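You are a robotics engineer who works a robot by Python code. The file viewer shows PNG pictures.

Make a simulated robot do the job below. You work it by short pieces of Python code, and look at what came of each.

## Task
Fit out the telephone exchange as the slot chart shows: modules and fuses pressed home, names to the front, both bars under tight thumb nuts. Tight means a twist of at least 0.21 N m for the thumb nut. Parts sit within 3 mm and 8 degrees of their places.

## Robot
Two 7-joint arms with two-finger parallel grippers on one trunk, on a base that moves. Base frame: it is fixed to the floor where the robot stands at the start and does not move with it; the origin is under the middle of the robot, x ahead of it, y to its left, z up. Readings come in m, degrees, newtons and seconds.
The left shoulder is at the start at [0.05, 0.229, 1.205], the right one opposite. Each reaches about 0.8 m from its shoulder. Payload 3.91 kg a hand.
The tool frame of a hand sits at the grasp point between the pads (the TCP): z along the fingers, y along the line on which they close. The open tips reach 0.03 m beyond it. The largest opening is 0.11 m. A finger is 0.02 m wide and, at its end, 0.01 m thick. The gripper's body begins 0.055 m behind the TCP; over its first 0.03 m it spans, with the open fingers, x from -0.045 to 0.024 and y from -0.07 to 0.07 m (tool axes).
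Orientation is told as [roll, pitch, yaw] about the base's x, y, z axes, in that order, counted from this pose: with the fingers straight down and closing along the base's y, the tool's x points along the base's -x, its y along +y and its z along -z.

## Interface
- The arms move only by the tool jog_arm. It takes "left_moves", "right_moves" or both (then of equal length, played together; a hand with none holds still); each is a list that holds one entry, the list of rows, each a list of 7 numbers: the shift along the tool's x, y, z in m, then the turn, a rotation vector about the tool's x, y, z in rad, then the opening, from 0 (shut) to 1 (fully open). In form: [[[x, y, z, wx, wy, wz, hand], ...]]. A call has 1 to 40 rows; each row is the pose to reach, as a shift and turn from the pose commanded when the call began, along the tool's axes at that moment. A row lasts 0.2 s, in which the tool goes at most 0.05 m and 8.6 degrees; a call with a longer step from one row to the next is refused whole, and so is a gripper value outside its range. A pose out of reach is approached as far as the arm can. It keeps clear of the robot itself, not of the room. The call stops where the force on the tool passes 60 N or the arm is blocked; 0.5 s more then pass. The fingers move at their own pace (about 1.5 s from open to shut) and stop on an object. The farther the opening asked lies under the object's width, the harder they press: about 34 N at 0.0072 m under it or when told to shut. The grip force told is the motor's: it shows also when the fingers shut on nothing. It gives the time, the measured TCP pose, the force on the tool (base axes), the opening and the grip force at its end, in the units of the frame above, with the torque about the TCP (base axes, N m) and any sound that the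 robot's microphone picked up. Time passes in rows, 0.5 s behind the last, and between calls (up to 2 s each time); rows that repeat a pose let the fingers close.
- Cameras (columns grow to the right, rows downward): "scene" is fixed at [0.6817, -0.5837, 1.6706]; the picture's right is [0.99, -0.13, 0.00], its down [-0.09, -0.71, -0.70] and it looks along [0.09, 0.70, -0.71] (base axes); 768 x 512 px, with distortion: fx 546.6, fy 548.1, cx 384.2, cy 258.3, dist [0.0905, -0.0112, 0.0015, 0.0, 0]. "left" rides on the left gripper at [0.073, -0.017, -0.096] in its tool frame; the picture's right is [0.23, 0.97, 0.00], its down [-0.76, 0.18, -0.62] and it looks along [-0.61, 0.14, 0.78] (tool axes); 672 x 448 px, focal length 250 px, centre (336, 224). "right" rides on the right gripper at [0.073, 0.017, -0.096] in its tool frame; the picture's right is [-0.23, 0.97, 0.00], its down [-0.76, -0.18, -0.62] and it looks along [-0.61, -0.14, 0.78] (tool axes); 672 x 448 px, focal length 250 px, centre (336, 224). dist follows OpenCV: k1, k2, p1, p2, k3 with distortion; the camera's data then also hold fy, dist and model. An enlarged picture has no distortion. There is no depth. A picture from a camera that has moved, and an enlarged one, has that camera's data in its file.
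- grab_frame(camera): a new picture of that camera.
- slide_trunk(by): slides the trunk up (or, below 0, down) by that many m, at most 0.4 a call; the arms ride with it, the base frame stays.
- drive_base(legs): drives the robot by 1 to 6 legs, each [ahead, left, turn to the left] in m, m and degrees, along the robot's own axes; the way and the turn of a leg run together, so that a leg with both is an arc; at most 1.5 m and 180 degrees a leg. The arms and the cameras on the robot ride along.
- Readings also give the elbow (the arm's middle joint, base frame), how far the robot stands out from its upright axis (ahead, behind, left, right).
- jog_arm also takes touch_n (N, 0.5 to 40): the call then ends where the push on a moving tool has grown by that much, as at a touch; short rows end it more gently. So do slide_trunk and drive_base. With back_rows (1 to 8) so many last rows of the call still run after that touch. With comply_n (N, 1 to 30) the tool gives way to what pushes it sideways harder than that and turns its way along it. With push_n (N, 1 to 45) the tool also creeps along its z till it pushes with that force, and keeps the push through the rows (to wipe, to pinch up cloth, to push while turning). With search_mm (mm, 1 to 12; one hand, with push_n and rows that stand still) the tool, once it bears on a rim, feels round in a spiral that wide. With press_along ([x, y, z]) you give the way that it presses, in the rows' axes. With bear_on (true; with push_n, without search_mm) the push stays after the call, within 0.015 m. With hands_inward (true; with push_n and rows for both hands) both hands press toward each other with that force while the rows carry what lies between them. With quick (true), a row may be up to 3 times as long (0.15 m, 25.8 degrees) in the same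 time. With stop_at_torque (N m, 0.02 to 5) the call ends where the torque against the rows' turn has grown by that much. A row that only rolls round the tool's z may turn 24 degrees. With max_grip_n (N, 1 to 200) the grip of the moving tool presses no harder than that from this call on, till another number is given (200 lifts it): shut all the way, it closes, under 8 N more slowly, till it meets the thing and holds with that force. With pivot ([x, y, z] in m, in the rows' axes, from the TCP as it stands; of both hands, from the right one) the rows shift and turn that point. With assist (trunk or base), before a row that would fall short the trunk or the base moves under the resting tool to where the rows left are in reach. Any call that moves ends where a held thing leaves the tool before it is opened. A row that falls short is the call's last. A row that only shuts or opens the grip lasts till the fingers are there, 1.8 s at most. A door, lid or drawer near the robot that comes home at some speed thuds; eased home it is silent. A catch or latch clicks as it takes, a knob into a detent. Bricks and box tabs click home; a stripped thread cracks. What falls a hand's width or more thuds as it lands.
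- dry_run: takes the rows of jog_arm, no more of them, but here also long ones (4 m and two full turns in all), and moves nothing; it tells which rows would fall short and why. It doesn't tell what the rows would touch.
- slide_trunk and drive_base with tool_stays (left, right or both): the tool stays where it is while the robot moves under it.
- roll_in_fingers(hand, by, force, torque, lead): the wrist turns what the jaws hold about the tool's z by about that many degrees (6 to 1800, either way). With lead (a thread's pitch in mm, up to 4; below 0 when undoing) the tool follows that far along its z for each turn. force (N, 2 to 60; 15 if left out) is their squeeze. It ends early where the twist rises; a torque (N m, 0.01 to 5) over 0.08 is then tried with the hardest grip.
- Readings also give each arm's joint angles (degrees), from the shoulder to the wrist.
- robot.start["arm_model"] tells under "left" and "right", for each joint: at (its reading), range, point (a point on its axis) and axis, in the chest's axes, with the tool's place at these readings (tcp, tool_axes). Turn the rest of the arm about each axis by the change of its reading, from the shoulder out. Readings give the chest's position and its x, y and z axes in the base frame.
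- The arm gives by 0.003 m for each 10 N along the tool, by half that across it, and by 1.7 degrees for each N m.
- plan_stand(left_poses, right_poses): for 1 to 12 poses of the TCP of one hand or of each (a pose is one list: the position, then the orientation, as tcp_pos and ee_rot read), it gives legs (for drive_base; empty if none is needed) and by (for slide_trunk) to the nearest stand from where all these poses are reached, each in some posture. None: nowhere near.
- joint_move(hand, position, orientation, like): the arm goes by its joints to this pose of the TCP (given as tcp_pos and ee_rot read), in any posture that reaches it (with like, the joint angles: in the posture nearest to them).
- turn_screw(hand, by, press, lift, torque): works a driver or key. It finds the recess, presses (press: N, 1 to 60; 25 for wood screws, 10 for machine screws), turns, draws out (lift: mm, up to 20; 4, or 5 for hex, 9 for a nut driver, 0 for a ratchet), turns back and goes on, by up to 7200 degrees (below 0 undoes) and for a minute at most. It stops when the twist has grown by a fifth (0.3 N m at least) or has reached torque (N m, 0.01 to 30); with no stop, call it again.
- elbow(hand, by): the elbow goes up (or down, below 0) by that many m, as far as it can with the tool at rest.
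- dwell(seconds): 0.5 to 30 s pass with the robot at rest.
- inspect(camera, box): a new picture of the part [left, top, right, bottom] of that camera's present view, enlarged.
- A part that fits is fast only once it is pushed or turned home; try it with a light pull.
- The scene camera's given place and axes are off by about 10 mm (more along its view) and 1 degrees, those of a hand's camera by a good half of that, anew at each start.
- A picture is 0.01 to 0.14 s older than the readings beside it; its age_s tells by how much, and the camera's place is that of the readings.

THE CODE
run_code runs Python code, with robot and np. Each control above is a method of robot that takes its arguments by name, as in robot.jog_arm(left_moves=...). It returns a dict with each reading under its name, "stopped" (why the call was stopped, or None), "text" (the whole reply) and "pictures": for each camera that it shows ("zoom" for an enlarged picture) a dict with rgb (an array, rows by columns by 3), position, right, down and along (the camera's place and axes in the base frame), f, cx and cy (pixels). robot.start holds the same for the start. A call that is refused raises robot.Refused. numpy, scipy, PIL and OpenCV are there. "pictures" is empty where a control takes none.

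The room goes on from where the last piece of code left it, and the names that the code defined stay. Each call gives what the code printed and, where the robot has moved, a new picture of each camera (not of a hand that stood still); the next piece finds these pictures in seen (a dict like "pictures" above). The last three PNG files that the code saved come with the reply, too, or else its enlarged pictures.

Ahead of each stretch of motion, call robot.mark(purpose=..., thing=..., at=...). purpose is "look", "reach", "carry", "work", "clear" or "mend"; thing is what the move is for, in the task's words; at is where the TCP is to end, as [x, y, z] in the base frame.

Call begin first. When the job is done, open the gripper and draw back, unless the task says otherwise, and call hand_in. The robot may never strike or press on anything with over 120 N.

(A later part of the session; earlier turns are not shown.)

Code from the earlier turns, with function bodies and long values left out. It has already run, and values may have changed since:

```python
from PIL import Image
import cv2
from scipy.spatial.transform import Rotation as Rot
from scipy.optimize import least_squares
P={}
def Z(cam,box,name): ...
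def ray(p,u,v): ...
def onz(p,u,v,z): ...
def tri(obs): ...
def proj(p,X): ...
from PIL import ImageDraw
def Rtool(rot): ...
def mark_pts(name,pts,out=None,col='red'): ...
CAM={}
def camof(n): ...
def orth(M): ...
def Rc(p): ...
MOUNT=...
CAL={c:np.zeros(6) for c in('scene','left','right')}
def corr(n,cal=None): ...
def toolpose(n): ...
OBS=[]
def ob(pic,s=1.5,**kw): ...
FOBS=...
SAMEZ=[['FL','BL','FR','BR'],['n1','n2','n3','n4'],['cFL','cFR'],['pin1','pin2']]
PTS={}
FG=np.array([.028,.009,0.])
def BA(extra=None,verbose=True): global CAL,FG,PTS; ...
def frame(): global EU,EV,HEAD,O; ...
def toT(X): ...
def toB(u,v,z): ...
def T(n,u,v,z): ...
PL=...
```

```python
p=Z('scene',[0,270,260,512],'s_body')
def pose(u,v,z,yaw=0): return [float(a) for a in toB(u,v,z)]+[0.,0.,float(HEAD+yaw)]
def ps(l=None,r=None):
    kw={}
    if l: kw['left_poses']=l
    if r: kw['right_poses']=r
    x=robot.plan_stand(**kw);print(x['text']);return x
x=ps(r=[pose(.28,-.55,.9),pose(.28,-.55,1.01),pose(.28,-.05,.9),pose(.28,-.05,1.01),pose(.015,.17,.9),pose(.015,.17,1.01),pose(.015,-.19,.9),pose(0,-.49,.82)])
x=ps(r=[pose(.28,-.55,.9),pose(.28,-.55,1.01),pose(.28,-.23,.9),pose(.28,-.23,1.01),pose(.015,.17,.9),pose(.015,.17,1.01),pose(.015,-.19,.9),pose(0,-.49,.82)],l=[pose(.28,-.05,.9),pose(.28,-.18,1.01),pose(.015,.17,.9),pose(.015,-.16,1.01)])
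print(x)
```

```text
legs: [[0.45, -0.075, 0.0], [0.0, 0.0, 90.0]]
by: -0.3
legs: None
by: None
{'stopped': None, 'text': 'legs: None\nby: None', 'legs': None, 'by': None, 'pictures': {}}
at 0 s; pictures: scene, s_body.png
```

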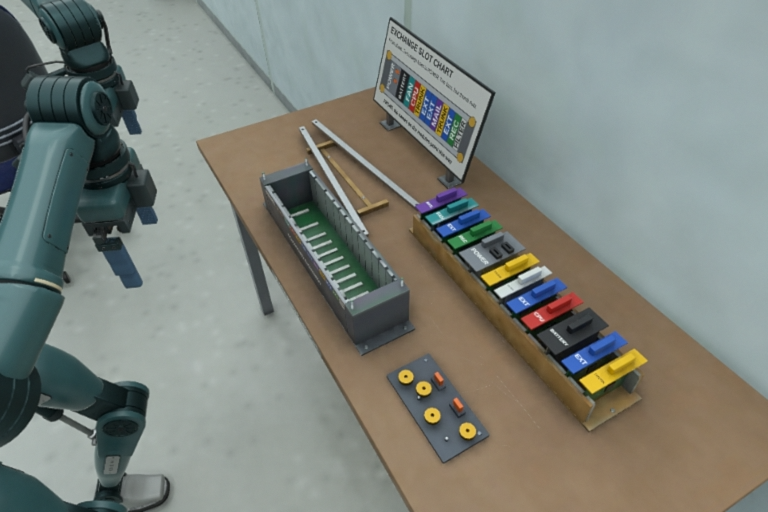

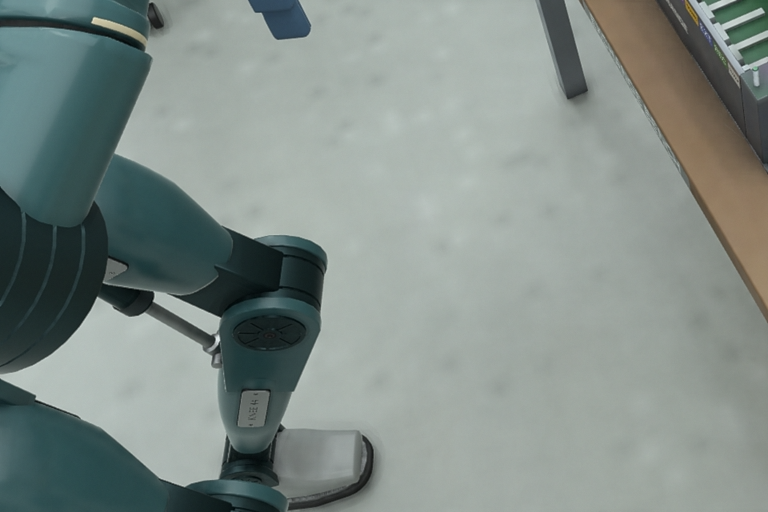

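```python
def ony(p,u,v,y):
    o,d=ray(p,u,v); return o+d*(y-o[1])/d[1]
pb=corr('s_body')
for nm,(u,v) in dict(waist=(107,250),waist2=(75,335),knee=(326,262),kneehub=(270,333),foot=(373,460)).items():
    print(nm,[ony(pb,u,v,y).round(3) for y in(-.15,-.1,0,.1,.15)])
AM=robot.start['arm_model']
def fk(h,q,full=False):
    m=AM[h];R=np.eye(3);t=np.zeros(3);pts=[];axs=[]
    for i in range(7):
        a=np.array(m['axis'][i]);a=a/np.linalg.norm(a);p=np.array(m['point'][i])
        pts.append(R@p+t);axs.append(R@a)
        Ri=Rot.from_rotvec(a*np.radians(q[i]-m['at'][i])).as_matrix()
        t=t+R@(p-Ri@p);R=R@Ri
    X=R@np.array(m['tcp'])+t;Rt=R@np.array(m['tool_axes']).T
    return (X,Rt,np.array(pts),np.array(axs)) if full else (X,Rt)
def ik(h,X,Rt,q0,it=80,marg=4):
    q=np.array(q0,float);rg=np.array(AM[h]['range'])
    for _ in range(it):
        x,R,pts,axs=fk(h,q,True)
        e=np.r_[X-x,.3*Rot.from_matrix(Rt@R.T).as_rotvec()]
        if np.linalg.norm(e)<3e-4: break
        J=np.vstack([np.cross(axs,x-pts).T,.3*axs.T])
        dq=np.degrees(J.T@np.linalg.solve(J@J.T+1e-4*np.eye(6),e))
        lock=((q<=rg[:,0]+marg)&(dq<0))|((q>=rg[:,1]-marg)&(dq>0))
        if lock.any():
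            J[:,lock]=0;dq=np.degrees(J.T@np.linalg.solve(J@J.T+1e-4*np.eye(6),e))
        dq*=min(1,12/np.abs(dq).max());q=np.clip(q+dq,rg[:,0]+marg,rg[:,1]-marg)
    return q,np.linalg.norm(e),pts[3]
def test(h,ub,vb,zc,L,q0=None):
    q=q0 if q0 is not None else robot.start[h+'_joint angles']
    for nm,(u,v,z,yaw) in L.items():
        q,e,el=ik(h,np.array([u-ub,v-vb,z-zc]),Rtool([0,0,yaw]),q)
        print(h,nm,'err',round(e*1000,1),q.round(0),'elbow',(el+[ub,vb,zc]).round(2))
L=dict(trunkb=(.28,-.55,.9,0),up=(.28,-.55,1.01,0),power=(.28,-.22,.9,0),mail=(.28,-.04,.9,0),mailup=(.28,-.04,1.01,0),slot1=(.015,.18,.9,0),slot1up=(.015,.18,1.01,0),slot12=(.015,-.19,.9,0),nut=(0,-.45,.82,0),FL=(-.054,.22,.92,0),BL=(.054,.22,.92,0))
test('right',-.30,-.07,1.2,L)
```

```text
waist [array([ 0.268, -0.15 ,  1.02 ]), array([ 0.222, -0.1  ,  0.947]), array([0.129, 0.   , 0.801]), array([0.037, 0.1  , 0.655]), array([-0.009,  0.15 ,  0.582])]
waist2 [array([ 0.204, -0.15 ,  0.922]), array([ 0.15 , -0.1  ,  0.838]), array([0.044, 0.   , 0.67 ]), array([-0.063,  0.1  ,  0.503]), array([-0.117,  0.15 ,  0.419])]
knee [array([ 0.391, -0.15 ,  0.978]), array([ 0.359, -0.1  ,  0.9  ]), array([0.293, 0.   , 0.745]), array([0.228, 0.1  , 0.589]), array([0.196, 0.15 , 0.511])]
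kneehub [array([ 0.326, -0.15 ,  0.894]), array([ 0.286, -0.1  ,  0.807]), array([0.206, 0.   , 0.633]), array([0.126, 0.1  , 0.459]), array([0.087, 0.15 , 0.372])]
foot [array([ 0.332, -0.15 ,  0.663]), array([ 0.293, -0.1  ,  0.55 ]), array([0.215, 0.   , 0.325]), array([0.136, 0.1  , 0.1  ]), array([ 0.097,  0.15 , -0.013])]
right trunkb err 50.8 [  79.   52.  -92.   57.  -94.   75. -168.] elbow [-0.04 -0.53  1.18]
right up err 46.6 [  91.   54.  -92.   60.  -92.   87. -168.] elbow [-0.05 -0.54  1.22]
right power err 0.1 [  81.   21.  -95.   61.  -94.   79. -140.] elbow [ 0.04 -0.39  1.15]
right mail err 0.3 [  79.  -11.  -94.   30.  -93.   80. -139.] elbow [ 0.05 -0.22  1.14]
right mailup err 0.1 [  90.   -7.  -90.   38.  -90.   90. -135.] elbow [ 0.05 -0.24  1.2 ]
right slot1 err 80.0 [  61.  -19.  -83.   70. -120.   95.  -85.] elbow [ 0.02 -0.18  1.1 ]
right slot1up err 85.4 [ 87. -19. -87.  73. -95.  90. -78.] elbow [ 0.04 -0.18  1.23]
right slot12 err 0.0 [  78.   40. -101.  127. -109.   81.  -91.] elbow [-0.01 -0.48  1.14]
right nut err 0.0 [  73.   83. -112.  118. -113.   58. -138.] elbow [-0.2  -0.6   1.18]
right FL err 134.9 [  58.  -19.  -83.   79. -121.  100.  -72.] elbow [ 0.01 -0.18  1.09]
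right BL err 136.8 [  77.  -19.  -95.   62. -101.   83.  -83.] elbow [ 0.02 -0.18  1.1 ]
at 0 s; pictures: none, as the robot has not moved
```

```python
def inchest(st,u,v,z,yaw):
    ub,vb,th,zc=st;c,s=np.cos(np.radians(th)),np.sin(np.radians(th))
    return np.array([c*(u-ub)+s*(v-vb),-s*(u-ub)+c*(v-vb),z-zc]),Rtool([0,0,yaw-th])
def test(h,st,L,q0,pr=True):
    out=[];q=q0
    for nm,a in L.items():
        X,Rt=inchest(st,*a)
        q,e,el=ik(h,X,Rt,q0)
        w=X+[0,0,.19];d=np.linalg.norm(w-np.array(AM[h]['point'][1]))
        out.append(e)
        if pr: print(h,nm,'err',round(e*1000,1),'d',round(d,3),q.round(0),'elbow',el.round(2),'tcp',X.round(2))
    return np.array(out)
L=dict(trunkb=(.28,-.55,.905,0),up=(.28,-.55,1.02,0),power=(.28,-.22,.905,0),mail=(.28,-.04,.905,0),mailup=(.28,-.04,1.02,0),slot1=(.015,.18,.91,0),slot1up=(.015,.18,1.02,0),slot12=(.015,-.19,.91,0),nut=(0,-.45,.82,0),nut1=(0,-.35,.82,0),FL=(-.054,.22,.92,0),BL=(.054,.22,.92,0),FR=(-.054,-.22,.92,0))
qA=np.array(robot.start['right_joint angles']);qB=qA.copy();qB[4]+=180;qB[5]*=-1;qB[6]+=180
for st in [(-.35,-.12,25,1.2),(-.36,-.15,35,1.2)]:
    print(st);test('right',st,L,qB)
print('A');test('right',(-.35,-.12,25,1.2),L,qA)
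```

```text
(-0.35, -0.12, 25, 1.2)
right trunkb err 0.0 d 0.555 [ 62.  78. -75.  57.  92. -76.   3.] elbow [ 0.13 -0.53 -0.03] tcp [ 0.39 -0.66 -0.29]
right up err 0.1 d 0.545 [ 74.  81. -68.  61.  85. -94.   4.] elbow [ 0.12 -0.53 -0.01] tcp [ 0.39 -0.66 -0.18]
right power err 0.1 d 0.507 [ 69.  51. -75.  76.  78. -84.  48.] elbow [ 0.25 -0.46 -0.07] tcp [ 0.53 -0.36 -0.29]
right mail err 0.0 d 0.566 [ 74.  22. -79.  52.  75. -85.  55.] elbow [ 0.34 -0.32 -0.08] tcp [ 0.6  -0.19 -0.29]
right mailup err 0.0 d 0.556 [ 84.  23. -76.  57.  79. -97.  57.] elbow [ 0.34 -0.33 -0.02] tcp [ 0.6  -0.19 -0.18]
right slot1 err 0.0 d 0.544 [ 75.  -9. -88.  62.  74. -87.  96.] elbow [ 0.34 -0.16 -0.08] tcp [ 0.46  0.12 -0.29]
right slot1up err 0.0 d 0.535 [ 86.  -9. -82.  65.  82. -96.  98.] elbow [ 0.35 -0.16 -0.02] tcp [ 0.46  0.12 -0.18]
right slot12 err 0.1 d 0.271 [ 61.  63. -82. 135.  68. -87.  97.] elbow [ 0.19 -0.5  -0.07] tcp [ 0.3  -0.22 -0.29]
right nut err 0.1 d 0.316 [ 43. 105. -98. 125.  62. -41.  57.] elbow [ 0.01 -0.53  0.04] tcp [ 0.18 -0.45 -0.38]
right nut1 err 0.1 d 0.285 [ 43.  91. -92. 132.  54. -56.  78.] elbow [ 0.06 -0.54 -0.01] tcp [ 0.22 -0.36 -0.38]
right FL err 3.4 d 0.556 [ 76. -19. -90.  58.  76. -87. 103.] elbow [ 0.33 -0.11 -0.07] tcp [ 0.41  0.18 -0.28]
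right BL err 4.9 d 0.595 [ 79. -19. -90.  38.  81. -84.  83.] elbow [ 0.33 -0.11 -0.06] tcp [ 0.51  0.14 -0.28]
right FR err 41.8 d 0.198 [ 48.  63. -73. 140.  67. -92.  99.] elbow [ 0.17 -0.5  -0.1 ] tcp [ 0.23 -0.22 -0.28]
(-0.36, -0.15, 35, 1.2)
right trunkb err 0.0 d 0.537 [ 61.  92. -85.  65. 101. -69.   6.] elbow [ 0.06 -0.54 -0.  ] tcp [ 0.29 -0.69 -0.29]
right up err 0.0 d 0.526 [ 72.  96. -73.  69.  92. -90.   8.] elbow [ 0.04 -0.54  0.01] tcp [ 0.29 -0.69 -0.18]
right power err 0.0 d 0.488 [ 65.  63. -74.  82.  80. -82.  53.] elbow [ 0.2  -0.5  -0.06] tcp [ 0.48 -0.42 -0.29]
right mail err 0.0 d 0.55 [ 73.  34. -77.  59.  76. -85.  60.] elbow [ 0.31 -0.38 -0.08] tcp [ 0.59 -0.28 -0.29]
right mailup err 0.0 d 0.54 [ 83.  35. -74.  64.  79. -98.  62.] elbow [ 0.31 -0.39 -0.03] tcp [ 0.59 -0.28 -0.18]
right slot1 err 0.0 d 0.539 [ 75.  -1. -85.  64.  74. -87.  99.] elbow [ 0.35 -0.21 -0.08] tcp [ 0.5   0.06 -0.29]
right slot1up err 0.0 d 0.529 [ 85.   0. -80.  68.  82. -97. 101.] elbow [ 0.36 -0.21 -0.02] tcp [ 0.5   0.06 -0.18]
right slot12 err 0.0 d 0.255 [ 59.  71. -81. 138.  68. -84. 103.] elbow [ 0.15 -0.52 -0.06] tcp [ 0.28 -0.25 -0.29]
right nut err 0.1 d 0.302 [  43.  111. -106.  128.   55.  -34.   68.] elbow [-0.02 -0.52  0.07] tcp [ 0.12 -0.45 -0.38]
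right nut1 err 0.0 d 0.27 [ 40.  97. -96. 135.  48. -50.  88.] elbow [ 0.04 -0.54  0.01] tcp [ 0.18 -0.37 -0.38]
right FL err 0.0 d 0.553 [ 76. -12. -87.  58.  75. -88. 105.] elbow [ 0.34 -0.15 -0.07] tcp [ 0.46  0.13 -0.28]
right BL err 0.2 d 0.588 [ 77. -11. -84.  39.  76. -86.  85.] elbow [ 0.34 -0.15 -0.06] tcp [ 0.55  0.07 -0.28]
right FR err 54.1 d 0.184 [ 44.  68. -69. 140.  67. -90. 105.] elbow [ 0.15 -0.51 -0.09] tcp [ 0.21 -0.23 -0.28]
A
right trunkb err 24.6 d 0.555 [  64.   81.  -79.   66.  -90.   74. -168.] elbow [ 0.11 -0.53 -0.03] tcp [ 0.39 -0.66 -0.29]
right up err 22.5 d 0.545 [ 105.   84. -106.   69.  -90.   89. -168.] elbow [ 0.1  -0.54  0.01] tcp [ 0.39 -0.66 -0.18]
right power err 0.1 d 0.507 [  69.   51.  -75.   76. -102.   84. -132.] elbow [ 0.25 -0.46 -0.07] tcp [ 0.53 -0.36 -0.29]
right mail err 0.0 d 0.566 [  74.   22.  -79.   52. -105.   85. -125.] elbow [ 0.34 -0.32 -0.08] tcp [ 0.6  -0.19 -0.29]
right mailup err 0.0 d 0.556 [  84.   23.  -76.   57. -101.   97. -123.] elbow [ 0.34 -0.33 -0.02] tcp [ 0.6  -0.19 -0.18]
right slot1 err 0.0 d 0.544 [  75.   -9.  -88.   62. -106.   87.  -84.] elbow [ 0.34 -0.16 -0.08] tcp [ 0.46  0.12 -0.29]
right slot1up err 0.0 d 0.535 [ 86.  -9. -82.  65. -98.  96. -82.] elbow [ 0.35 -0.16 -0.02] tcp [ 0.46  0.12 -0.18]
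right slot12 err 0.1 d 0.271 [  61.   63.  -82.  135. -112.   87.  -83.] elbow [ 0.19 -0.5  -0.07] tcp [ 0.3  -0.22 -0.29]
right nut err 0.1 d 0.316 [  43.  105.  -98.  125. -117.   41. -123.] elbow [ 0.01 -0.53  0.04] tcp [ 0.18 -0.45 -0.38]
right nut1 err 0.1 d 0.285 [  43.   91.  -92.  132. -126.   56. -102.] elbow [ 0.06 -0.54 -0.01] tcp [ 0.22 -0.36 -0.38]
right FL err 3.4 d 0.556 [  76.  -19.  -90.   58. -104.   87.  -77.] elbow [ 0.33 -0.11 -0.07] tcp [ 0.41  0.18 -0.28]
right BL err 4.9 d 0.595 [ 79. -19. -90.  38. -99.  84. -97.] elbow [ 0.33 -0.11 -0.06] tcp [ 0.51  0.14 -0.28]
right FR err 41.8 d 0.198 [  50.   63.  -75.  140. -113.   91.  -80.] elbow [ 0.17 -0.5  -0.1 ] tcp [ 0.23 -0.22 -0.28]
at 0 s; pictures: none, as the robot has not moved
```

```python
print('chart foot',T('s_rk1',310,52,.787),T('s_rk1',410,15,.80))
for nm,(u,v) in dict(chartBR=(462,183),chartBL=(374,100)).items(): print(nm,T('scene0',u,v,.82))
print('table back',T('scene0',620,270,.783),T('scene0',768,402,.783),'front',T('scene0',410,510,.783),T('scene0',300,322,.783))
zp=.8755
for k,(n,cs) in PL.items(): print(k,[T(n,*c,zp)[:2] for c in cs])
# POWER handle and sockets
for z in(.8755,):
    print('handle base',T('s_rk1',538,439,z),T('s_rk1',664,383,z),T('s_rk1',521,420,z))
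    print('sock1 base',T('s_rk2',243,140,z),T('s_rk2',273,125,z),T('s_rk2',199,98,z))
    print('sock2 base',T('s_rk2',310,109,z),T('s_rk2',340,95,z),T('s_rk2',266,66,z))
    print('EXTb handle base',T('s_rk2',452,362,z),T('s_rk2',572,303,z),T('s_rk2',434,343,z))
for z in(.888,.891,.894): print(z,'EXTb top',T('s_rk2',453,335,z),T('s_rk2',575,275,z),T('s_rk2',436,317,z))
for z in(.882,.884,.886): print(z,'sock top',T('s_rk2',244,124,z),T('s_rk2',275,109,z),T('s_rk2',200,82,z))
```

```text
chart foot [0.3699 0.0728 0.787 ] [0.4073 0.0587 0.8   ]
chartBR [0.3852 0.039  0.82  ]
chartBL [0.3883 0.4957 0.82  ]
table back [ 0.5302 -0.3473  0.783 ] [ 0.5086 -0.6929  0.783 ] front [-0.1269 -0.5454  0.783 ] [-0.1302 -0.1242  0.783 ]
MAIL [array([ 0.2035, -0.029 ]), array([ 0.2034, -0.0557]), array([ 0.3271, -0.0555]), array([ 0.3274, -0.0276])]
FAN [array([ 0.2038, -0.0709]), array([ 0.2029, -0.1002]), array([ 0.3278, -0.0989]), array([ 0.3272, -0.0697])]
EXTa [array([ 0.2036, -0.1149]), array([ 0.2033, -0.1426]), array([ 0.3272, -0.1416]), array([ 0.3273, -0.1133])]
REC [array([ 0.2037, -0.1565]), array([ 0.2034, -0.1847]), array([ 0.3274, -0.1835]), array([ 0.3272, -0.1563])]
POWER [array([ 0.2036, -0.198 ]), array([ 0.204, -0.258]), array([ 0.3273, -0.2574])]
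TRUNKa [array([ 0.2032, -0.2727]), array([ 0.203, -0.3  ]), array([ 0.3279, -0.2993]), array([ 0.3274, -0.2715])]
FILTER [array([ 0.2031, -0.3146]), array([ 0.2033, -0.3364]), array([ 0.3277, -0.3351]), array([ 0.3273, -0.3135])]
EXTb [array([ 0.2034, -0.3504]), array([ 0.2033, -0.3782]), array([ 0.3275, -0.3773]), array([ 0.3271, -0.3498])]
CPU [array([ 0.2034, -0.392 ]), array([ 0.2035, -0.42  ]), array([ 0.3275, -0.4188])]
BATTERY [array([ 0.2036, -0.434 ]), array([ 0.2052, -0.4811]), array([ 0.327 , -0.4812]), array([ 0.3273, -0.4339])]
EXTc [array([ 0.2034, -0.4961]), array([ 0.204 , -0.5234]), array([ 0.328 , -0.5228]), array([ 0.3276, -0.4964])]
TRUNKb [array([ 0.2031, -0.538 ]), array([ 0.2041, -0.5652]), array([ 0.3273, -0.5651]), array([ 0.3274, -0.5378])]
handle base [ 0.2543 -0.2143  0.8755] [ 0.305  -0.2145  0.8755] [ 0.2548 -0.2046  0.8755]
sock1 base [ 0.258  -0.2527  0.8755] [ 0.2716 -0.2523  0.8755] [ 0.2573 -0.2282  0.8755]
sock2 base [ 0.2879 -0.2527  0.8755] [ 0.3015 -0.2526  0.8755] [ 0.288  -0.2275  0.8755]
EXTb handle base [ 0.2544 -0.3685  0.8755] [ 0.3058 -0.3691  0.8755] [ 0.2546 -0.3592  0.8755]
0.888 EXTb top [ 0.2535 -0.3667  0.888 ] [ 0.3055 -0.3671  0.888 ] [ 0.2538 -0.3579  0.888 ]
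0.891 EXTb top [ 0.2513 -0.3684  0.891 ] [ 0.3032 -0.3688  0.891 ] [ 0.2516 -0.3596  0.891 ]
0.894 EXTb top [ 0.2492 -0.3701  0.894 ] [ 0.3008 -0.3705  0.894 ] [ 0.2495 -0.3613  0.894 ]
0.882 sock top [ 0.2585 -0.2512  0.882 ] [ 0.2725 -0.2509  0.882 ] [ 0.258  -0.2266  0.882 ]
0.884 sock top [ 0.2571 -0.2526  0.884 ] [ 0.271  -0.2523  0.884 ] [ 0.2565 -0.2281  0.884 ]
0.886 sock top [ 0.2557 -0.254   0.886 ] [ 0.2696 -0.2537  0.886 ] [ 0.2551 -0.2296  0.886 ]
at 0 s; pictures: none, as the robot has not moved
```

```python
LAST=robot.start
def arc(cur,goal):
    x,y,h=cur;gx,gy,gh=goal
    c,s=np.cos(np.radians(h)),np.sin(np.radians(h))
    d=np.array([c*(gx-x)+s*(gy-y),-s*(gx-x)+c*(gy-y)]);th=np.radians(gh-h)
    if abs(th)>1e-4:
        V=np.array([[np.sin(th),-(1-np.cos(th))],[1-np.cos(th),np.sin(th)]])/th;d=np.linalg.solve(V,d)
    return [float(d[0]),float(d[1]),float(gh-h)]
g=toB(-.355,-.125,0)
leg=arc(LAST['robot x, y, heading'],(g[0],g[1],HEAD+25));print(g,leg)
robot.mark(purpose='reach',thing='POWER module',at=[float(a) for a in toB(.28,-.2095,.905)])
LAST=robot.drive_base(legs=[leg]);print(LAST['text'])
```

```text
[0.376  0.0107 0.    ] [0.3583640911346229, -0.14814605103904227, 47.82532783685242]
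t: 2.8
left_tcp_pos: [0.4098, 0.4254, 1.1434]
left_ee_rot: [0.0, 0.0, 48.5]
left_force: [-0.5, 0.3, 0.2]
left_wrist_torque: [0.0, 0.01, -0.03]
left_width: 0.1101
left_grasp_force: 0.1
left_joint angles: [-25.0, 124.9, 42.0, 125.8, 122.2, -81.0, 53.2]
left_elbow: [0.1123, 0.4302, 1.3692]
right_tcp_pos: [0.6738, 0.2958, 1.1736]
right_ee_rot: [0.0, 0.0, 48.3]
right_force: [0.4, -0.3, -0.6]
right_wrist_torque: [-0.03, -0.03, 0.01]
right_width: 0.1101
right_grasp_force: 0.0
right_joint angles: [95.9, 17.4, -67.9, 94.9, -81.7, 113.1, -99.7]
right_elbow: [0.8316, 0.0668, 1.2452]
trunk travel left (down, up): [-0.425, 0.078]
robot x, y, heading: [0.3709, 0.0108, 48.0]
stands out: [0.46, 0.295, 0.547, 0.369]
chest position: [0.3716, 0.0107, 1.2058]
chest axes: [[0.665, 0.7468, -0.0003], [-0.7468, 0.665, 0.0], [0.0002, 0.0002, 1.0]]
at 3 s; pictures: scene, right, left
```

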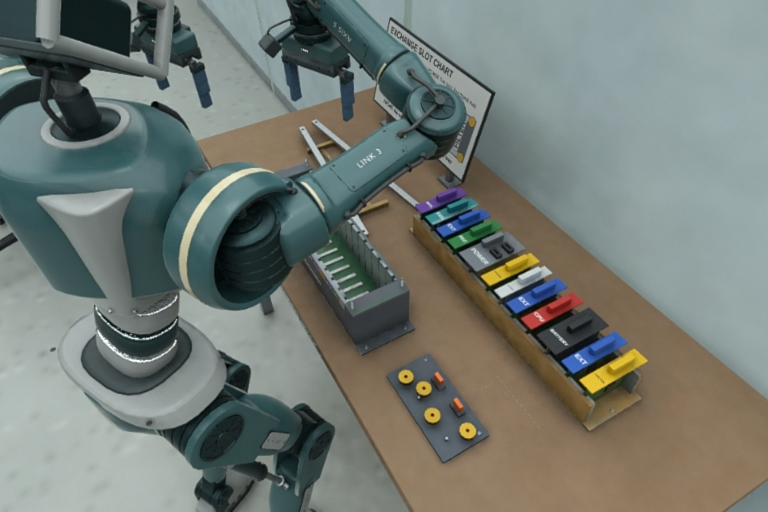

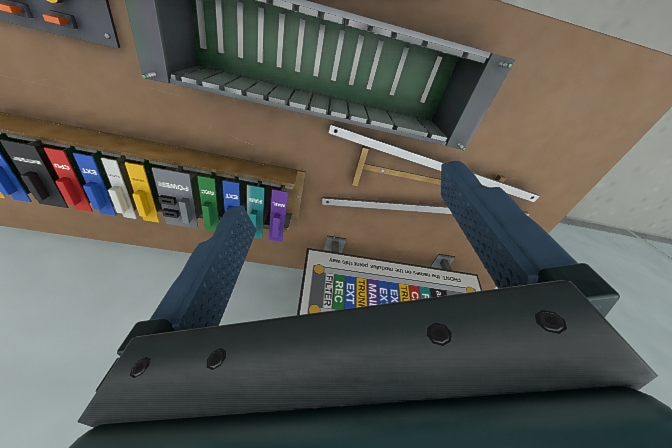

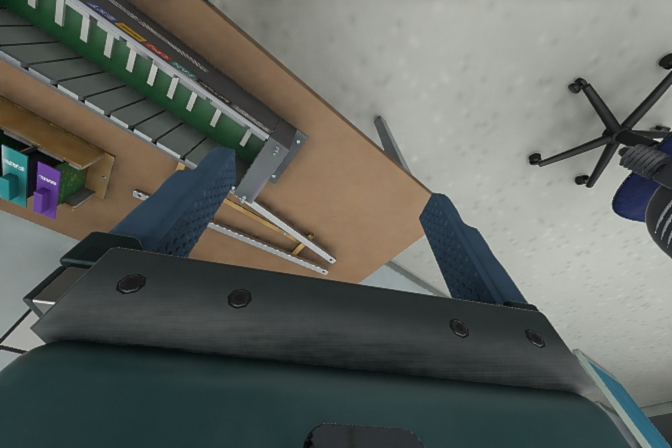

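```python
for k,v in seen.items(): P[k+'1']=v
for h in('left','right'):
    Rt,t=toolpose(h+'1');print(h,t,LAST[h+'_tcp_pos'],Rot.from_matrix(Rt@np.diag([-1,1,-1.])).as_euler('xyz',degrees=True))
p=Z('right',[385,35,535,160],'r1_L')
p=Z('right',[260,0,420,140],'r1_M')
p=Z('right',[110,0,280,110],'r1_R')
```

```text
left [0.4094 0.425  1.1423] [0.4098, 0.4254, 1.1434] [-0.0276 -0.0442 48.376 ]
right [0.6743 0.2965 1.174 ] [0.6738, 0.2958, 1.1736] [-0.0144 -0.0034 48.363 ]
at 3 s; pictures: r1_L.png, r1_M.png, r1_R.png
```

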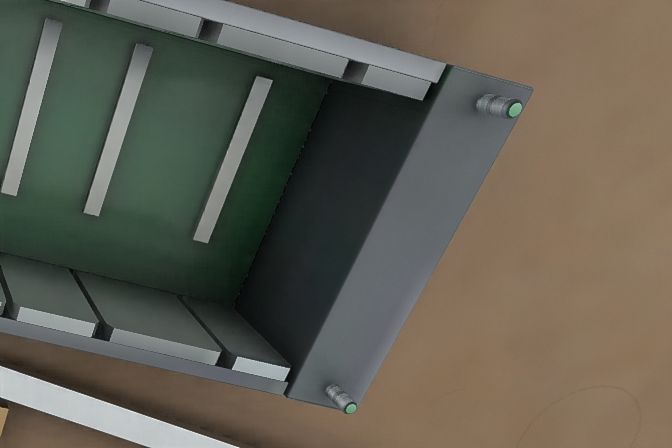

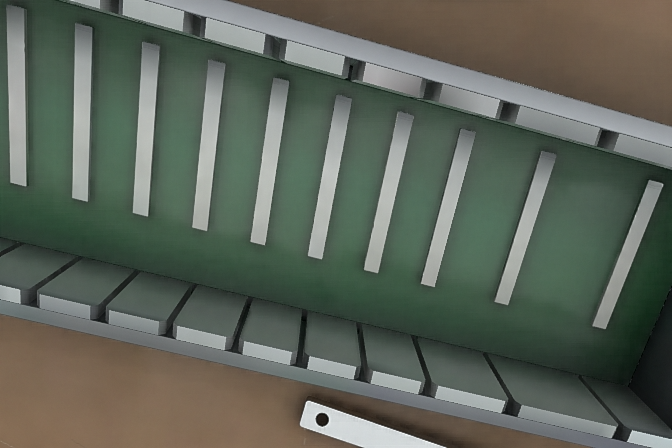

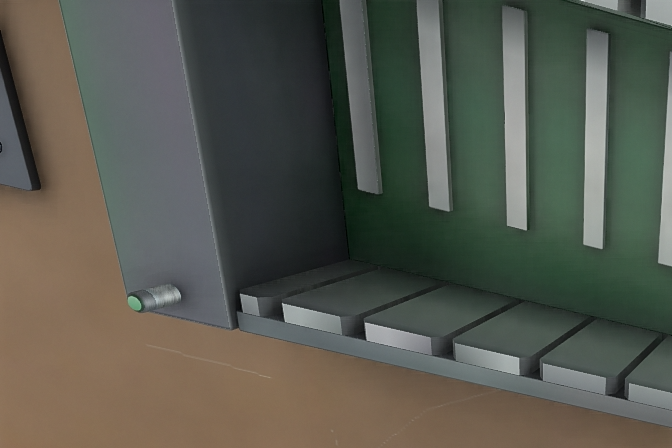

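```python
p=Z('right',[140,150,310,250],'r1_rk1')
p=Z('right',[0,115,160,230],'r1_rk2')
p=Z('right',[310,110,550,220],'r1_bar')
```

```text
at 3 s; pictures: r1_rk1.png, r1_rk2.png, r1_bar.png
```

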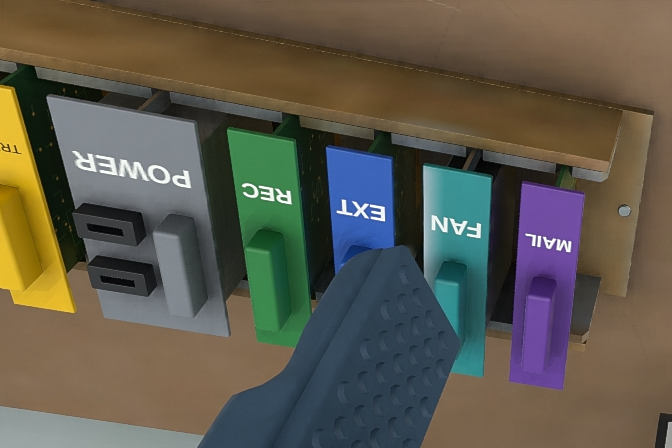

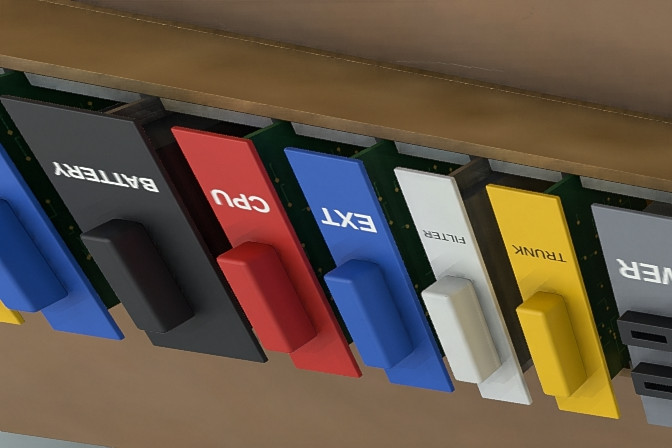

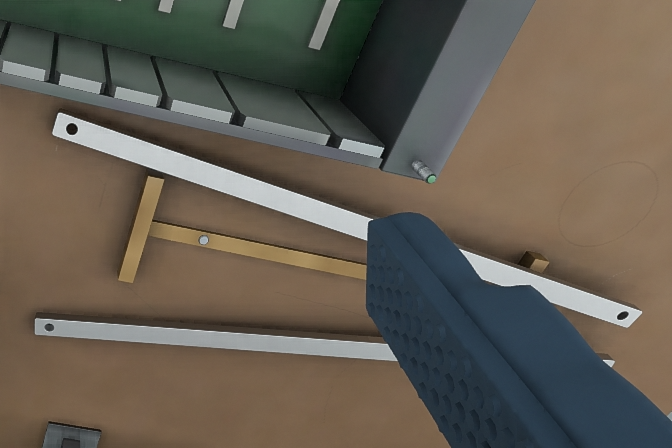

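```python
p=Z('left',[225,115,345,205],'l1_a')
p=Z('left',[240,200,350,285],'l1_b')
p=Z('left',[0,130,160,230],'l1_c')
```

```text
at 3 s; pictures: l1_a.png, l1_b.png, l1_c.png
```

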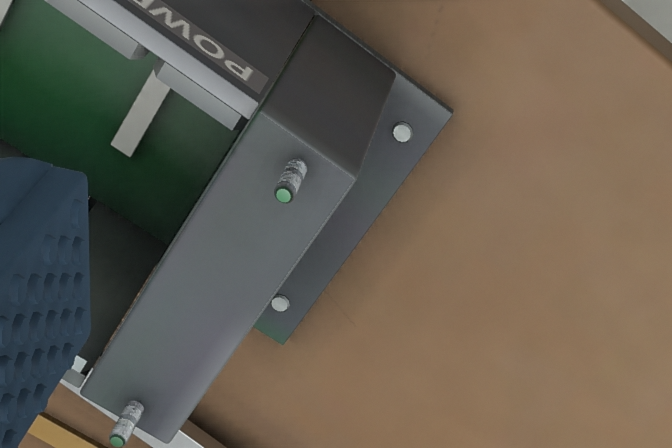

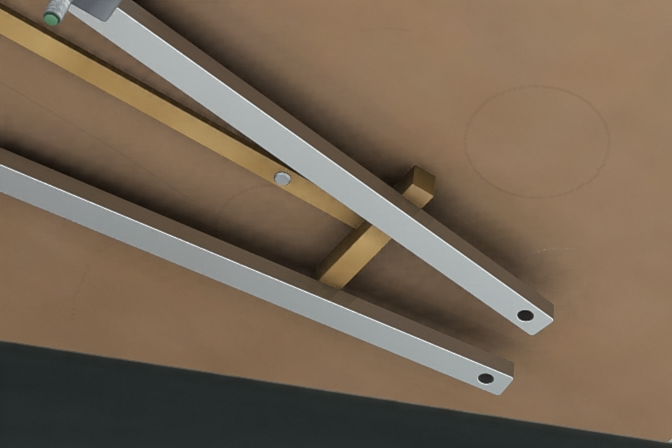

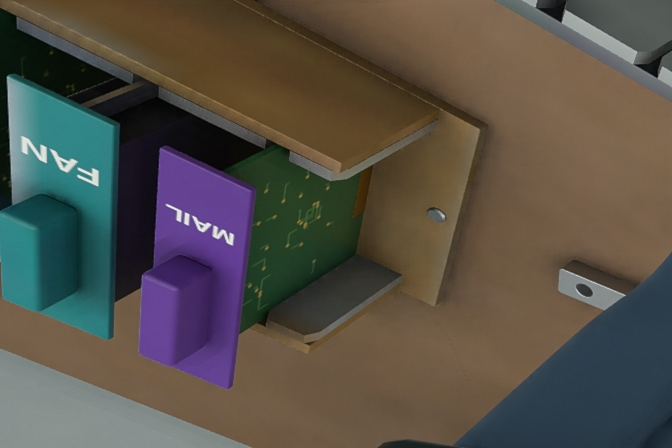

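```python
ob('r1_L',FL=(515,109),BL=(350,408));ob('r1_R',BR=(134,303))
ob('r1_bar',1.2,b1R=(72,128),b1L=(622,315),b2R=(49,327),hs2=(204,240));ob('r1_M',b1R=(321.5,419))
ob('s_mid',b1R=(566,167));ob('s_rk1',3,b2R=(108,158));ob('s_far',hs2=(723,303),hs1=(503,44))
ob('l1_a',FL=(283,195),BL=(117,441),scrFL=(402,132));ob('l_far',scrFL=(411,36))
ob('l1_b',b1L=(525,315),b2L=(486,378),hs1=(282,179));ob('l1_c',b2R=(584,290),rscrL=(435,214));ob('r1_rk1',rscrL=(624,211))
for k,(n,cs) in PL.items():
    for c,uv in zip(['FL','FR','BR','BL'],cs): OBS.append((k+'_'+c,n,uv[0],uv[1],2.5))
ob('r1_rk1',2,MAIL_FL=(585,191),MAIL_FR=(522,184),MAIL_BR=(510,383),MAIL_BL=(563,389),FAN_FL=(491,175),FAN_FR=(423,166),FAN_BL=(484,376),EXTa_FL=(393,157),EXTa_FR=(326,148),REC_FL=(296,139),REC_FR=(227,129),REC_BR=(256,341),POWER_FL=(196,123),POWER_FR=(47,97),POWER_BR=(103,318))
ob('r1_rk2',2.5,TRUNKa_FL=(559,198),TRUNKa_FR=(486,186),TRUNKa_BL=(618,419),TRUNKa_BR=(558,409),FILTER_FL=(452,177),FILTER_FR=(394,170),FILTER_BL=(529,405),FILTER_BR=(480,397),EXTb_FL=(359,162),EXTb_FR=(285,149),EXTb_BL=(451,392),EXTb_BR=(390,383),CPU_FL=(247,141),CPU_FR=(171,128),BATTERY_FL=(131,121),BATTERY_BL=(263,362))
ob('l1_c',2.5,MAIL_FL=(250,190),MAIL_FR=(160,148),MAIL_BL=(229,388),FAN_FL=(113,125),FAN_FR=(7,76),FAN_BL=(109,339))
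SAMEZ.append([k+'_'+c for k in PL for c in('FL','FR','BR','BL')])
def viewof(n): return None if camof(n)=='scene' else camof(n)+str(np.round(P[n]['position'],4))
VW={}
def corr(n,cal=None,vw=None):
    p=dict(P[n]);c=(cal or CAL)[camof(n)]+(VW if vw is None else vw).get(viewof(n),0);R=Rc(p)
    R2=R@Rot.from_rotvec(c[:3]).as_matrix()
    p['position']=np.array(p['position'])+R@c[3:]
    p['right'],p['down'],p['along']=R2.T
    return p
from scipy.sparse import lil_matrix
def BA(extra=None,verbose=True,show=None):
    global CAL,PTS,FG,VW
    names=sorted({o[0] for o in OBS});names=[n for n in names if len({viewof(o[1]) for o in OBS if o[0]==n})>1]
    for n in names:
        if n not in PTS: PTS[n]=tri([(corr(o[1]),o[2],o[3]) for o in OBS if o[0]==n])[0]
    cs=['scene','left','right']
    use=[o for o in OBS if o[0] in names]
    pics=sorted({o[1] for o in use}|{o[0] for o in FOBS})
    vo={n:viewof(n) for n in pics};vs=sorted({v for v in vo.values() if v});R0={n:Rc(P[n]) for n in pics}
    x0=np.concatenate([CAL[c] for c in cs]+[FG]+[PTS[n] for n in names]+[VW.get(v,np.zeros(6)) for v in vs])
    k0=21+3*len(names);idx={n:i for i,n in enumerate(names)}
    tp={o[1]:toolpose(o[1]) for o in FOBS}
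    grp={n:[i for i,o in enumerate(use) if o[1]==n] for n in pics}
    UV=np.array([o[2:4] for o in use],float);SG=np.array([o[4] for o in use],float);PI=np.array([idx[o[0]] for o in use])
    def mk(n,c):
        p=dict(P[n]);R2=R0[n]@Rot.from_rotvec(c[:3]).as_matrix();p['position']=P[n]['position']+R0[n]@c[3:];p['right'],p['down'],p['along']=R2.T;return p
    def f(x):
        cal={c:x[6*i:6*i+6] for i,c in enumerate(cs)};fg=x[18:21]
        X=x[21:k0].reshape(-1,3);vw={v:x[k0+6*i:k0+6*i+6] for i,v in enumerate(vs)}
        ro=np.zeros((len(use),2))
        for n in pics:
            g=grp[n]
            if g: ro[g]=(proj(mk(n,cal[camof(n)]+vw.get(vo[n],0)),X[PI[g]])-UV[g])/SG[g,None]
        r=list(ro.ravel())
        for pic,pp,sy,sx,u,v,hw in FOBS:
            Rt,t=tp[pp]; r+=list((proj(mk(pic,cal[camof(pic)]),t+Rt@[sx*fg[1],sy*(hw+fg[2]),fg[0]])-[u,v])/3)
        for g in SAMEZ:
            z=np.array([X[idx[n],2] for n in g if n in idx]); r+=list((z-z.mean())/.0004)
        r+=list(cal['scene'][:3]/.015)+list(cal['scene'][3:]/.012)
        for c in cs[1:]: r+=list(cal[c][:3]/.008)+list(cal[c][3:]/.004)
        r+=list((fg-[.028,.009,0])/[.004,.002,.001])
        for v in vs: r+=list(vw[v][:3]/.0006)+list(vw[v][3:]/.0003)
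        if extra: r+=list(extra({n:X[i] for n,i in idx.items()}))
        return np.array(r)
    s=least_squares(f,x0,x_scale=1e-3,loss='soft_l1',f_scale=2,max_nfev=15)
    x=s.x;CAL={c:x[6*i:6*i+6] for i,c in enumerate(cs)};FG=x[18:21];VW={v:x[k0+6*i:k0+6*i+6] for i,v in enumerate(vs)}
    sd=np.sqrt(np.diag(np.linalg.inv(s.jac.T@s.jac)))
    for i,n in enumerate(names): PTS[n]=x[21+3*i:24+3*i]
    frame()
    if verbose:
        for i,c in enumerate(cs): print(c,np.degrees(CAL[c][:3]),CAL[c][3:]*1000,'sd',np.degrees(sd[6*i:6*i+3]).round(2),(sd[6*i+3:6*i+6]*1000).round(1))
        print('finger',FG,sd[18:21],'O',O,HEAD)
        for i,n in enumerate(names):
            if show is None or any(n.startswith(a) for a in show): print(n,toT(PTS[n]),(sd[21+3*i:24+3*i]*1000).round(1))
        r=s.fun;print('rms',np.sqrt(np.mean(r**2)))
        for i,o in enumerate(use):
            if np.abs(r[2*i:2*i+2]).max()>2: print('bad',o,r[2*i:2*i+2])
        print(r[2*len(use):2*len(use)+2*len(FOBS)].round(1))
        print('views',[np.r_[np.degrees(v[:3]),v[3:]*1000].round(2) for v in VW.values()])
import time;t0=time.time();BA();print(time.time()-t0)
```

```text
scene [-0.8796 -0.8731  0.4913] [  8.2943   4.3625 -22.5992] sd [0.1  0.1  0.09] [2.1 2.3 3.3]
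left [-0.2828 -0.2148 -0.1923] [0.7615 1.8628 0.7618] sd [0.11 0.08 0.09] [0.3 1.5 2. ]
right [ 0.3491 -0.1401  0.0358] [-2.0456 -3.8796  0.8614] sd [0.12 0.11 0.09] [0.4 1.5 2. ]
finger [0.0266 0.0097 0.0003] [0.0024 0.0002 0.0004] O [0.656  0.2626 0.    ] 22.87634542394438
BATTERY_BL [ 0.3268 -0.4367  0.8765] [2.5 1.6 2.6]
BATTERY_FL [ 0.2034 -0.4365  0.8765] [2.1 1.6 2.6]
BL [0.054  0.2219 0.9044] [0.8 0.8 2.6]
BR [ 0.0542 -0.2217  0.9044] [1.2 0.8 2.6]
CPU_FL [ 0.2032 -0.3941  0.8764] [2.1 1.5 2.6]
CPU_FR [ 0.2035 -0.4222  0.8765] [2.1 1.5 2.6]
EXTa_FL [ 0.203  -0.1164  0.8764] [1.6 1.1 2.6]
EXTa_FR [ 0.2033 -0.1447  0.8765] [1.6 1.1 2.6]
EXTb_BL [ 0.3268 -0.3525  0.8765] [2.3 1.4 2.6]
EXTb_BR [ 0.3271 -0.3801  0.8765] [2.3 1.5 2.6]
EXTb_FL [ 0.2034 -0.3522  0.8764] [1.9 1.3 2.6]
EXTb_FR [ 0.2034 -0.3801  0.8764] [2.  1.4 2.6]
FAN_BL [ 0.3265 -0.0723  0.8765] [1.8 1.2 2.7]
FAN_FL [ 0.203  -0.0727  0.8764] [1.5 1.  2.6]
FAN_FR [ 0.2032 -0.1023  0.8765] [1.5 1.  2.6]
FILTER_BL [ 0.327  -0.3163  0.8765] [2.2 1.4 2.6]
FILTER_BR [ 0.3269 -0.3384  0.8766] [2.3 1.5 2.6]
FILTER_FL [ 0.2029 -0.3163  0.8764] [1.9 1.3 2.6]
FILTER_FR [ 0.2035 -0.3384  0.8764] [1.9 1.3 2.6]
FL [-0.054   0.2218  0.9045] [0.6 0.6 2.6]
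FR [-0.0542 -0.222   0.9044] [1.  0.8 2.6]
MAIL_BL [ 0.3266 -0.0304  0.8765] [1.8 1.2 2.7]
MAIL_BR [ 0.3271 -0.058   0.8765] [1.9 1.3 2.7]
MAIL_FL [ 0.2027 -0.0308  0.8765] [1.4 1.  2.6]
MAIL_FR [ 0.2032 -0.0584  0.8766] [1.5 1.  2.6]
POWER_BR [ 0.3269 -0.2604  0.8766] [2.1 1.3 2.6]
POWER_FL [ 0.2034 -0.1998  0.8764] [1.7 1.1 2.6]
POWER_FR [ 0.2038 -0.2602  0.8765] [1.8 1.2 2.6]
REC_BR [ 0.3267 -0.1866  0.8766] [2.  1.3 2.7]
REC_FL [ 0.203  -0.1581  0.8764] [1.6 1.1 2.6]
REC_FR [ 0.2032 -0.1867  0.8765] [1.6 1.1 2.6]
TRUNKa_BL [ 0.327  -0.2743  0.8765] [2.2 1.4 2.6]
TRUNKa_BR [ 0.3271 -0.3024  0.8766] [2.2 1.4 2.6]
TRUNKa_FL [ 0.2033 -0.2741  0.8763] [1.8 1.3 2.6]
TRUNKa_FR [ 0.203  -0.3022  0.8765] [1.8 1.3 2.6]
b1L [0.1465 0.4762 0.8111] [1.1 2.  3.1]
b1R [0.104  0.0362 0.7931] [1.2 1.  2.9]
b2L [0.1939 0.4886 0.8118] [1.2 2.2 3.1]
b2R [0.2623 0.0518 0.793 ] [1.7 1.1 3. ]
cFL [-0.0609  0.2034  0.8804] [1.1 1.3 2.7]
cFR [-0.0606 -0.2028  0.8804] [1.3 0.9 2.7]
footFR [-0.0611 -0.2613  0.7858] [1.3 1.4 3.2]
hs1 [0.1647 0.3495 0.7884] [1.2 1.6 3.1]
hs2 [0.1646 0.1505 0.7875] [1.3 1.8 3.3]
n1 [-0.0171 -0.3536  0.8024] [1.4 1.1 2.9]
n2 [-0.0015 -0.3902  0.8024] [1.5 1.2 2.9]
n3 [-0.017  -0.4414  0.8024] [1.5 1.3 2.9]
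n4 [ 0.0192 -0.4943  0.8023] [1.7 1.4 2.9]
pin1 [-0.017  -0.3974  0.7956] [1.5 1.2 2.9]
pin2 [-0.017  -0.4852  0.7956] [1.6 1.4 2.9]
rscrL [ 0.265  -0.0158  0.7891] [2.5 1.1 3.4]
scrFL [-0.0448  0.2508  0.7894] [1.4 1.2 3.9]
scrFR [-0.0448 -0.2506  0.7887] [1.2 1.1 2.9]
tabFL [-0.1215  0.6136  0.784 ] [1.6 7.9 6.9]
tscr1 [ 0.039  -0.3356  0.7894] [1.6 1.2 3. ]
rms 0.32328507098365467
[-0.3 -0.1  0.6  1.1  0.3  0.2 -0.6 -1.2 -0.1  0.1 -0.1  0.2  0.5  0.1 -0.4 -0.5  0.   0.3 -0.1  0.3 -0.1 -0.2 -0.3 -0.1]
views [array([-0.  , -0.01, -0.  , -0.09,  0.04,  0.01]), array([ 0.  ,  0.01,  0.  ,  0.14, -0.01,  0.02]), array([-0.  ,  0.  ,  0.  ,  0.02,  0.02, -0.03]), array([ 0.  , -0.  ,  0.  , -0.02, -0.04,  0.01])]
6.557676076889038
at 3 s; pictures: none, as the robot has not moved
```

```python
def rect(n,z,u0,u1,v0,v1,res=.0002,grid=.01,lines=None):
    # top view: up = +u, left = +v
    p=corr(n) if isinstance(n,str) else n
    us=np.arange(u1,u0,-res);vs=np.arange(v1,v0,-res)
    V,U=np.meshgrid(vs,us)
    X=O+U[...,None]*EU+V[...,None]*EV;X[...,2]=z
    uv=proj(p,X.reshape(-1,3)).reshape(U.shape+(2,)).astype(np.float32)
    im=cv2.remap(p['rgb'],uv[...,0],uv[...,1],cv2.INTER_CUBIC)
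    im=Image.fromarray(im);d=ImageDraw.Draw(im)
    if grid:
        for v in np.arange(np.ceil(v0/grid)*grid,v1,grid):
            x=(v1-v)/res;d.line([x,0,x,8],fill='yellow');d.text((x+2,8),'%d'%round(v*1000),fill='yellow')
        for u in np.arange(np.ceil(u0/grid)*grid,u1,grid):
            y=(u1-u)/res;d.line([0,y,8,y],fill='yellow');d.text((10,y-4),'%d'%round(u*1000),fill='yellow')
    for (a,b,c,e) in (lines or []): d.line([(v1-b)/res,(u1-a)/res,(v1-e)/res,(u1-c)/res],fill='red')
    return im
def stack(ims,name,hor=False):
    if hor:
        o=Image.new('RGB',(sum(i.width+4 for i in ims),max(i.height for i in ims)));x=0
        for i in ims: o.paste(i,(x,0));x+=i.width+4
    else:
        o=Image.new('RGB',(max(i.width for i in ims),sum(i.height+4 for i in ims)));y=0
        for i in ims: o.paste(i,(0,y));y+=i.height+4
    o.save(name+'.png')
W=dict(POWER=.060,BATTERY=.048,FAN=.030,CPU=.028,TRUNK=.028,EXT=.028,MAIL=.028,REC=.028,FILTER=.022)
CH=['POWER','BATTERY','FAN','CPU','TRUNK','EXT','EXT','MAIL','TRUNK','EXT','REC','FILTER']
e=.203;SL=[]
for k in CH: SL.append(e-W[k]/2);e-=W[k]+.002
print(np.round(SL,4))
LN=[(.035,v,.044,v) for v in SL]+[(-.035,v,-.044,v) for v in SL]+[(.062,v,.066,v) for v in SL]+[(-.062,v,-.066,v) for v in SL]
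Z('right',[335,85,470,150],'r1_b1');Z('right',[250,70,360,130],'r1_b2');Z('right',[160,55,270,115],'r1_b3')
Z('right',[385,10,505,80],'r1_f1');Z('right',[270,0,390,50],'r1_f2')
stack([rect('r1_b1',.8804,.03,.072,.03,.22,lines=LN),rect('r1_b2',.8804,.03,.072,-.1,.09,lines=LN),rect('r1_b3',.8804,.03,.072,-.22,-.03,lines=LN),rect('r1_f1',.8804,-.072,-.03,.03,.22,lines=LN),rect('r1_f2',.8804,-.072,-.03,-.1,.09,lines=LN)],'o')
```

```text
[ 0.173  0.117  0.076  0.045  0.015 -0.015 -0.045 -0.075 -0.105 -0.135 -0.165 -0.192]
at 3 s; pictures: r1_f1.png, r1_f2.png, o.png
```

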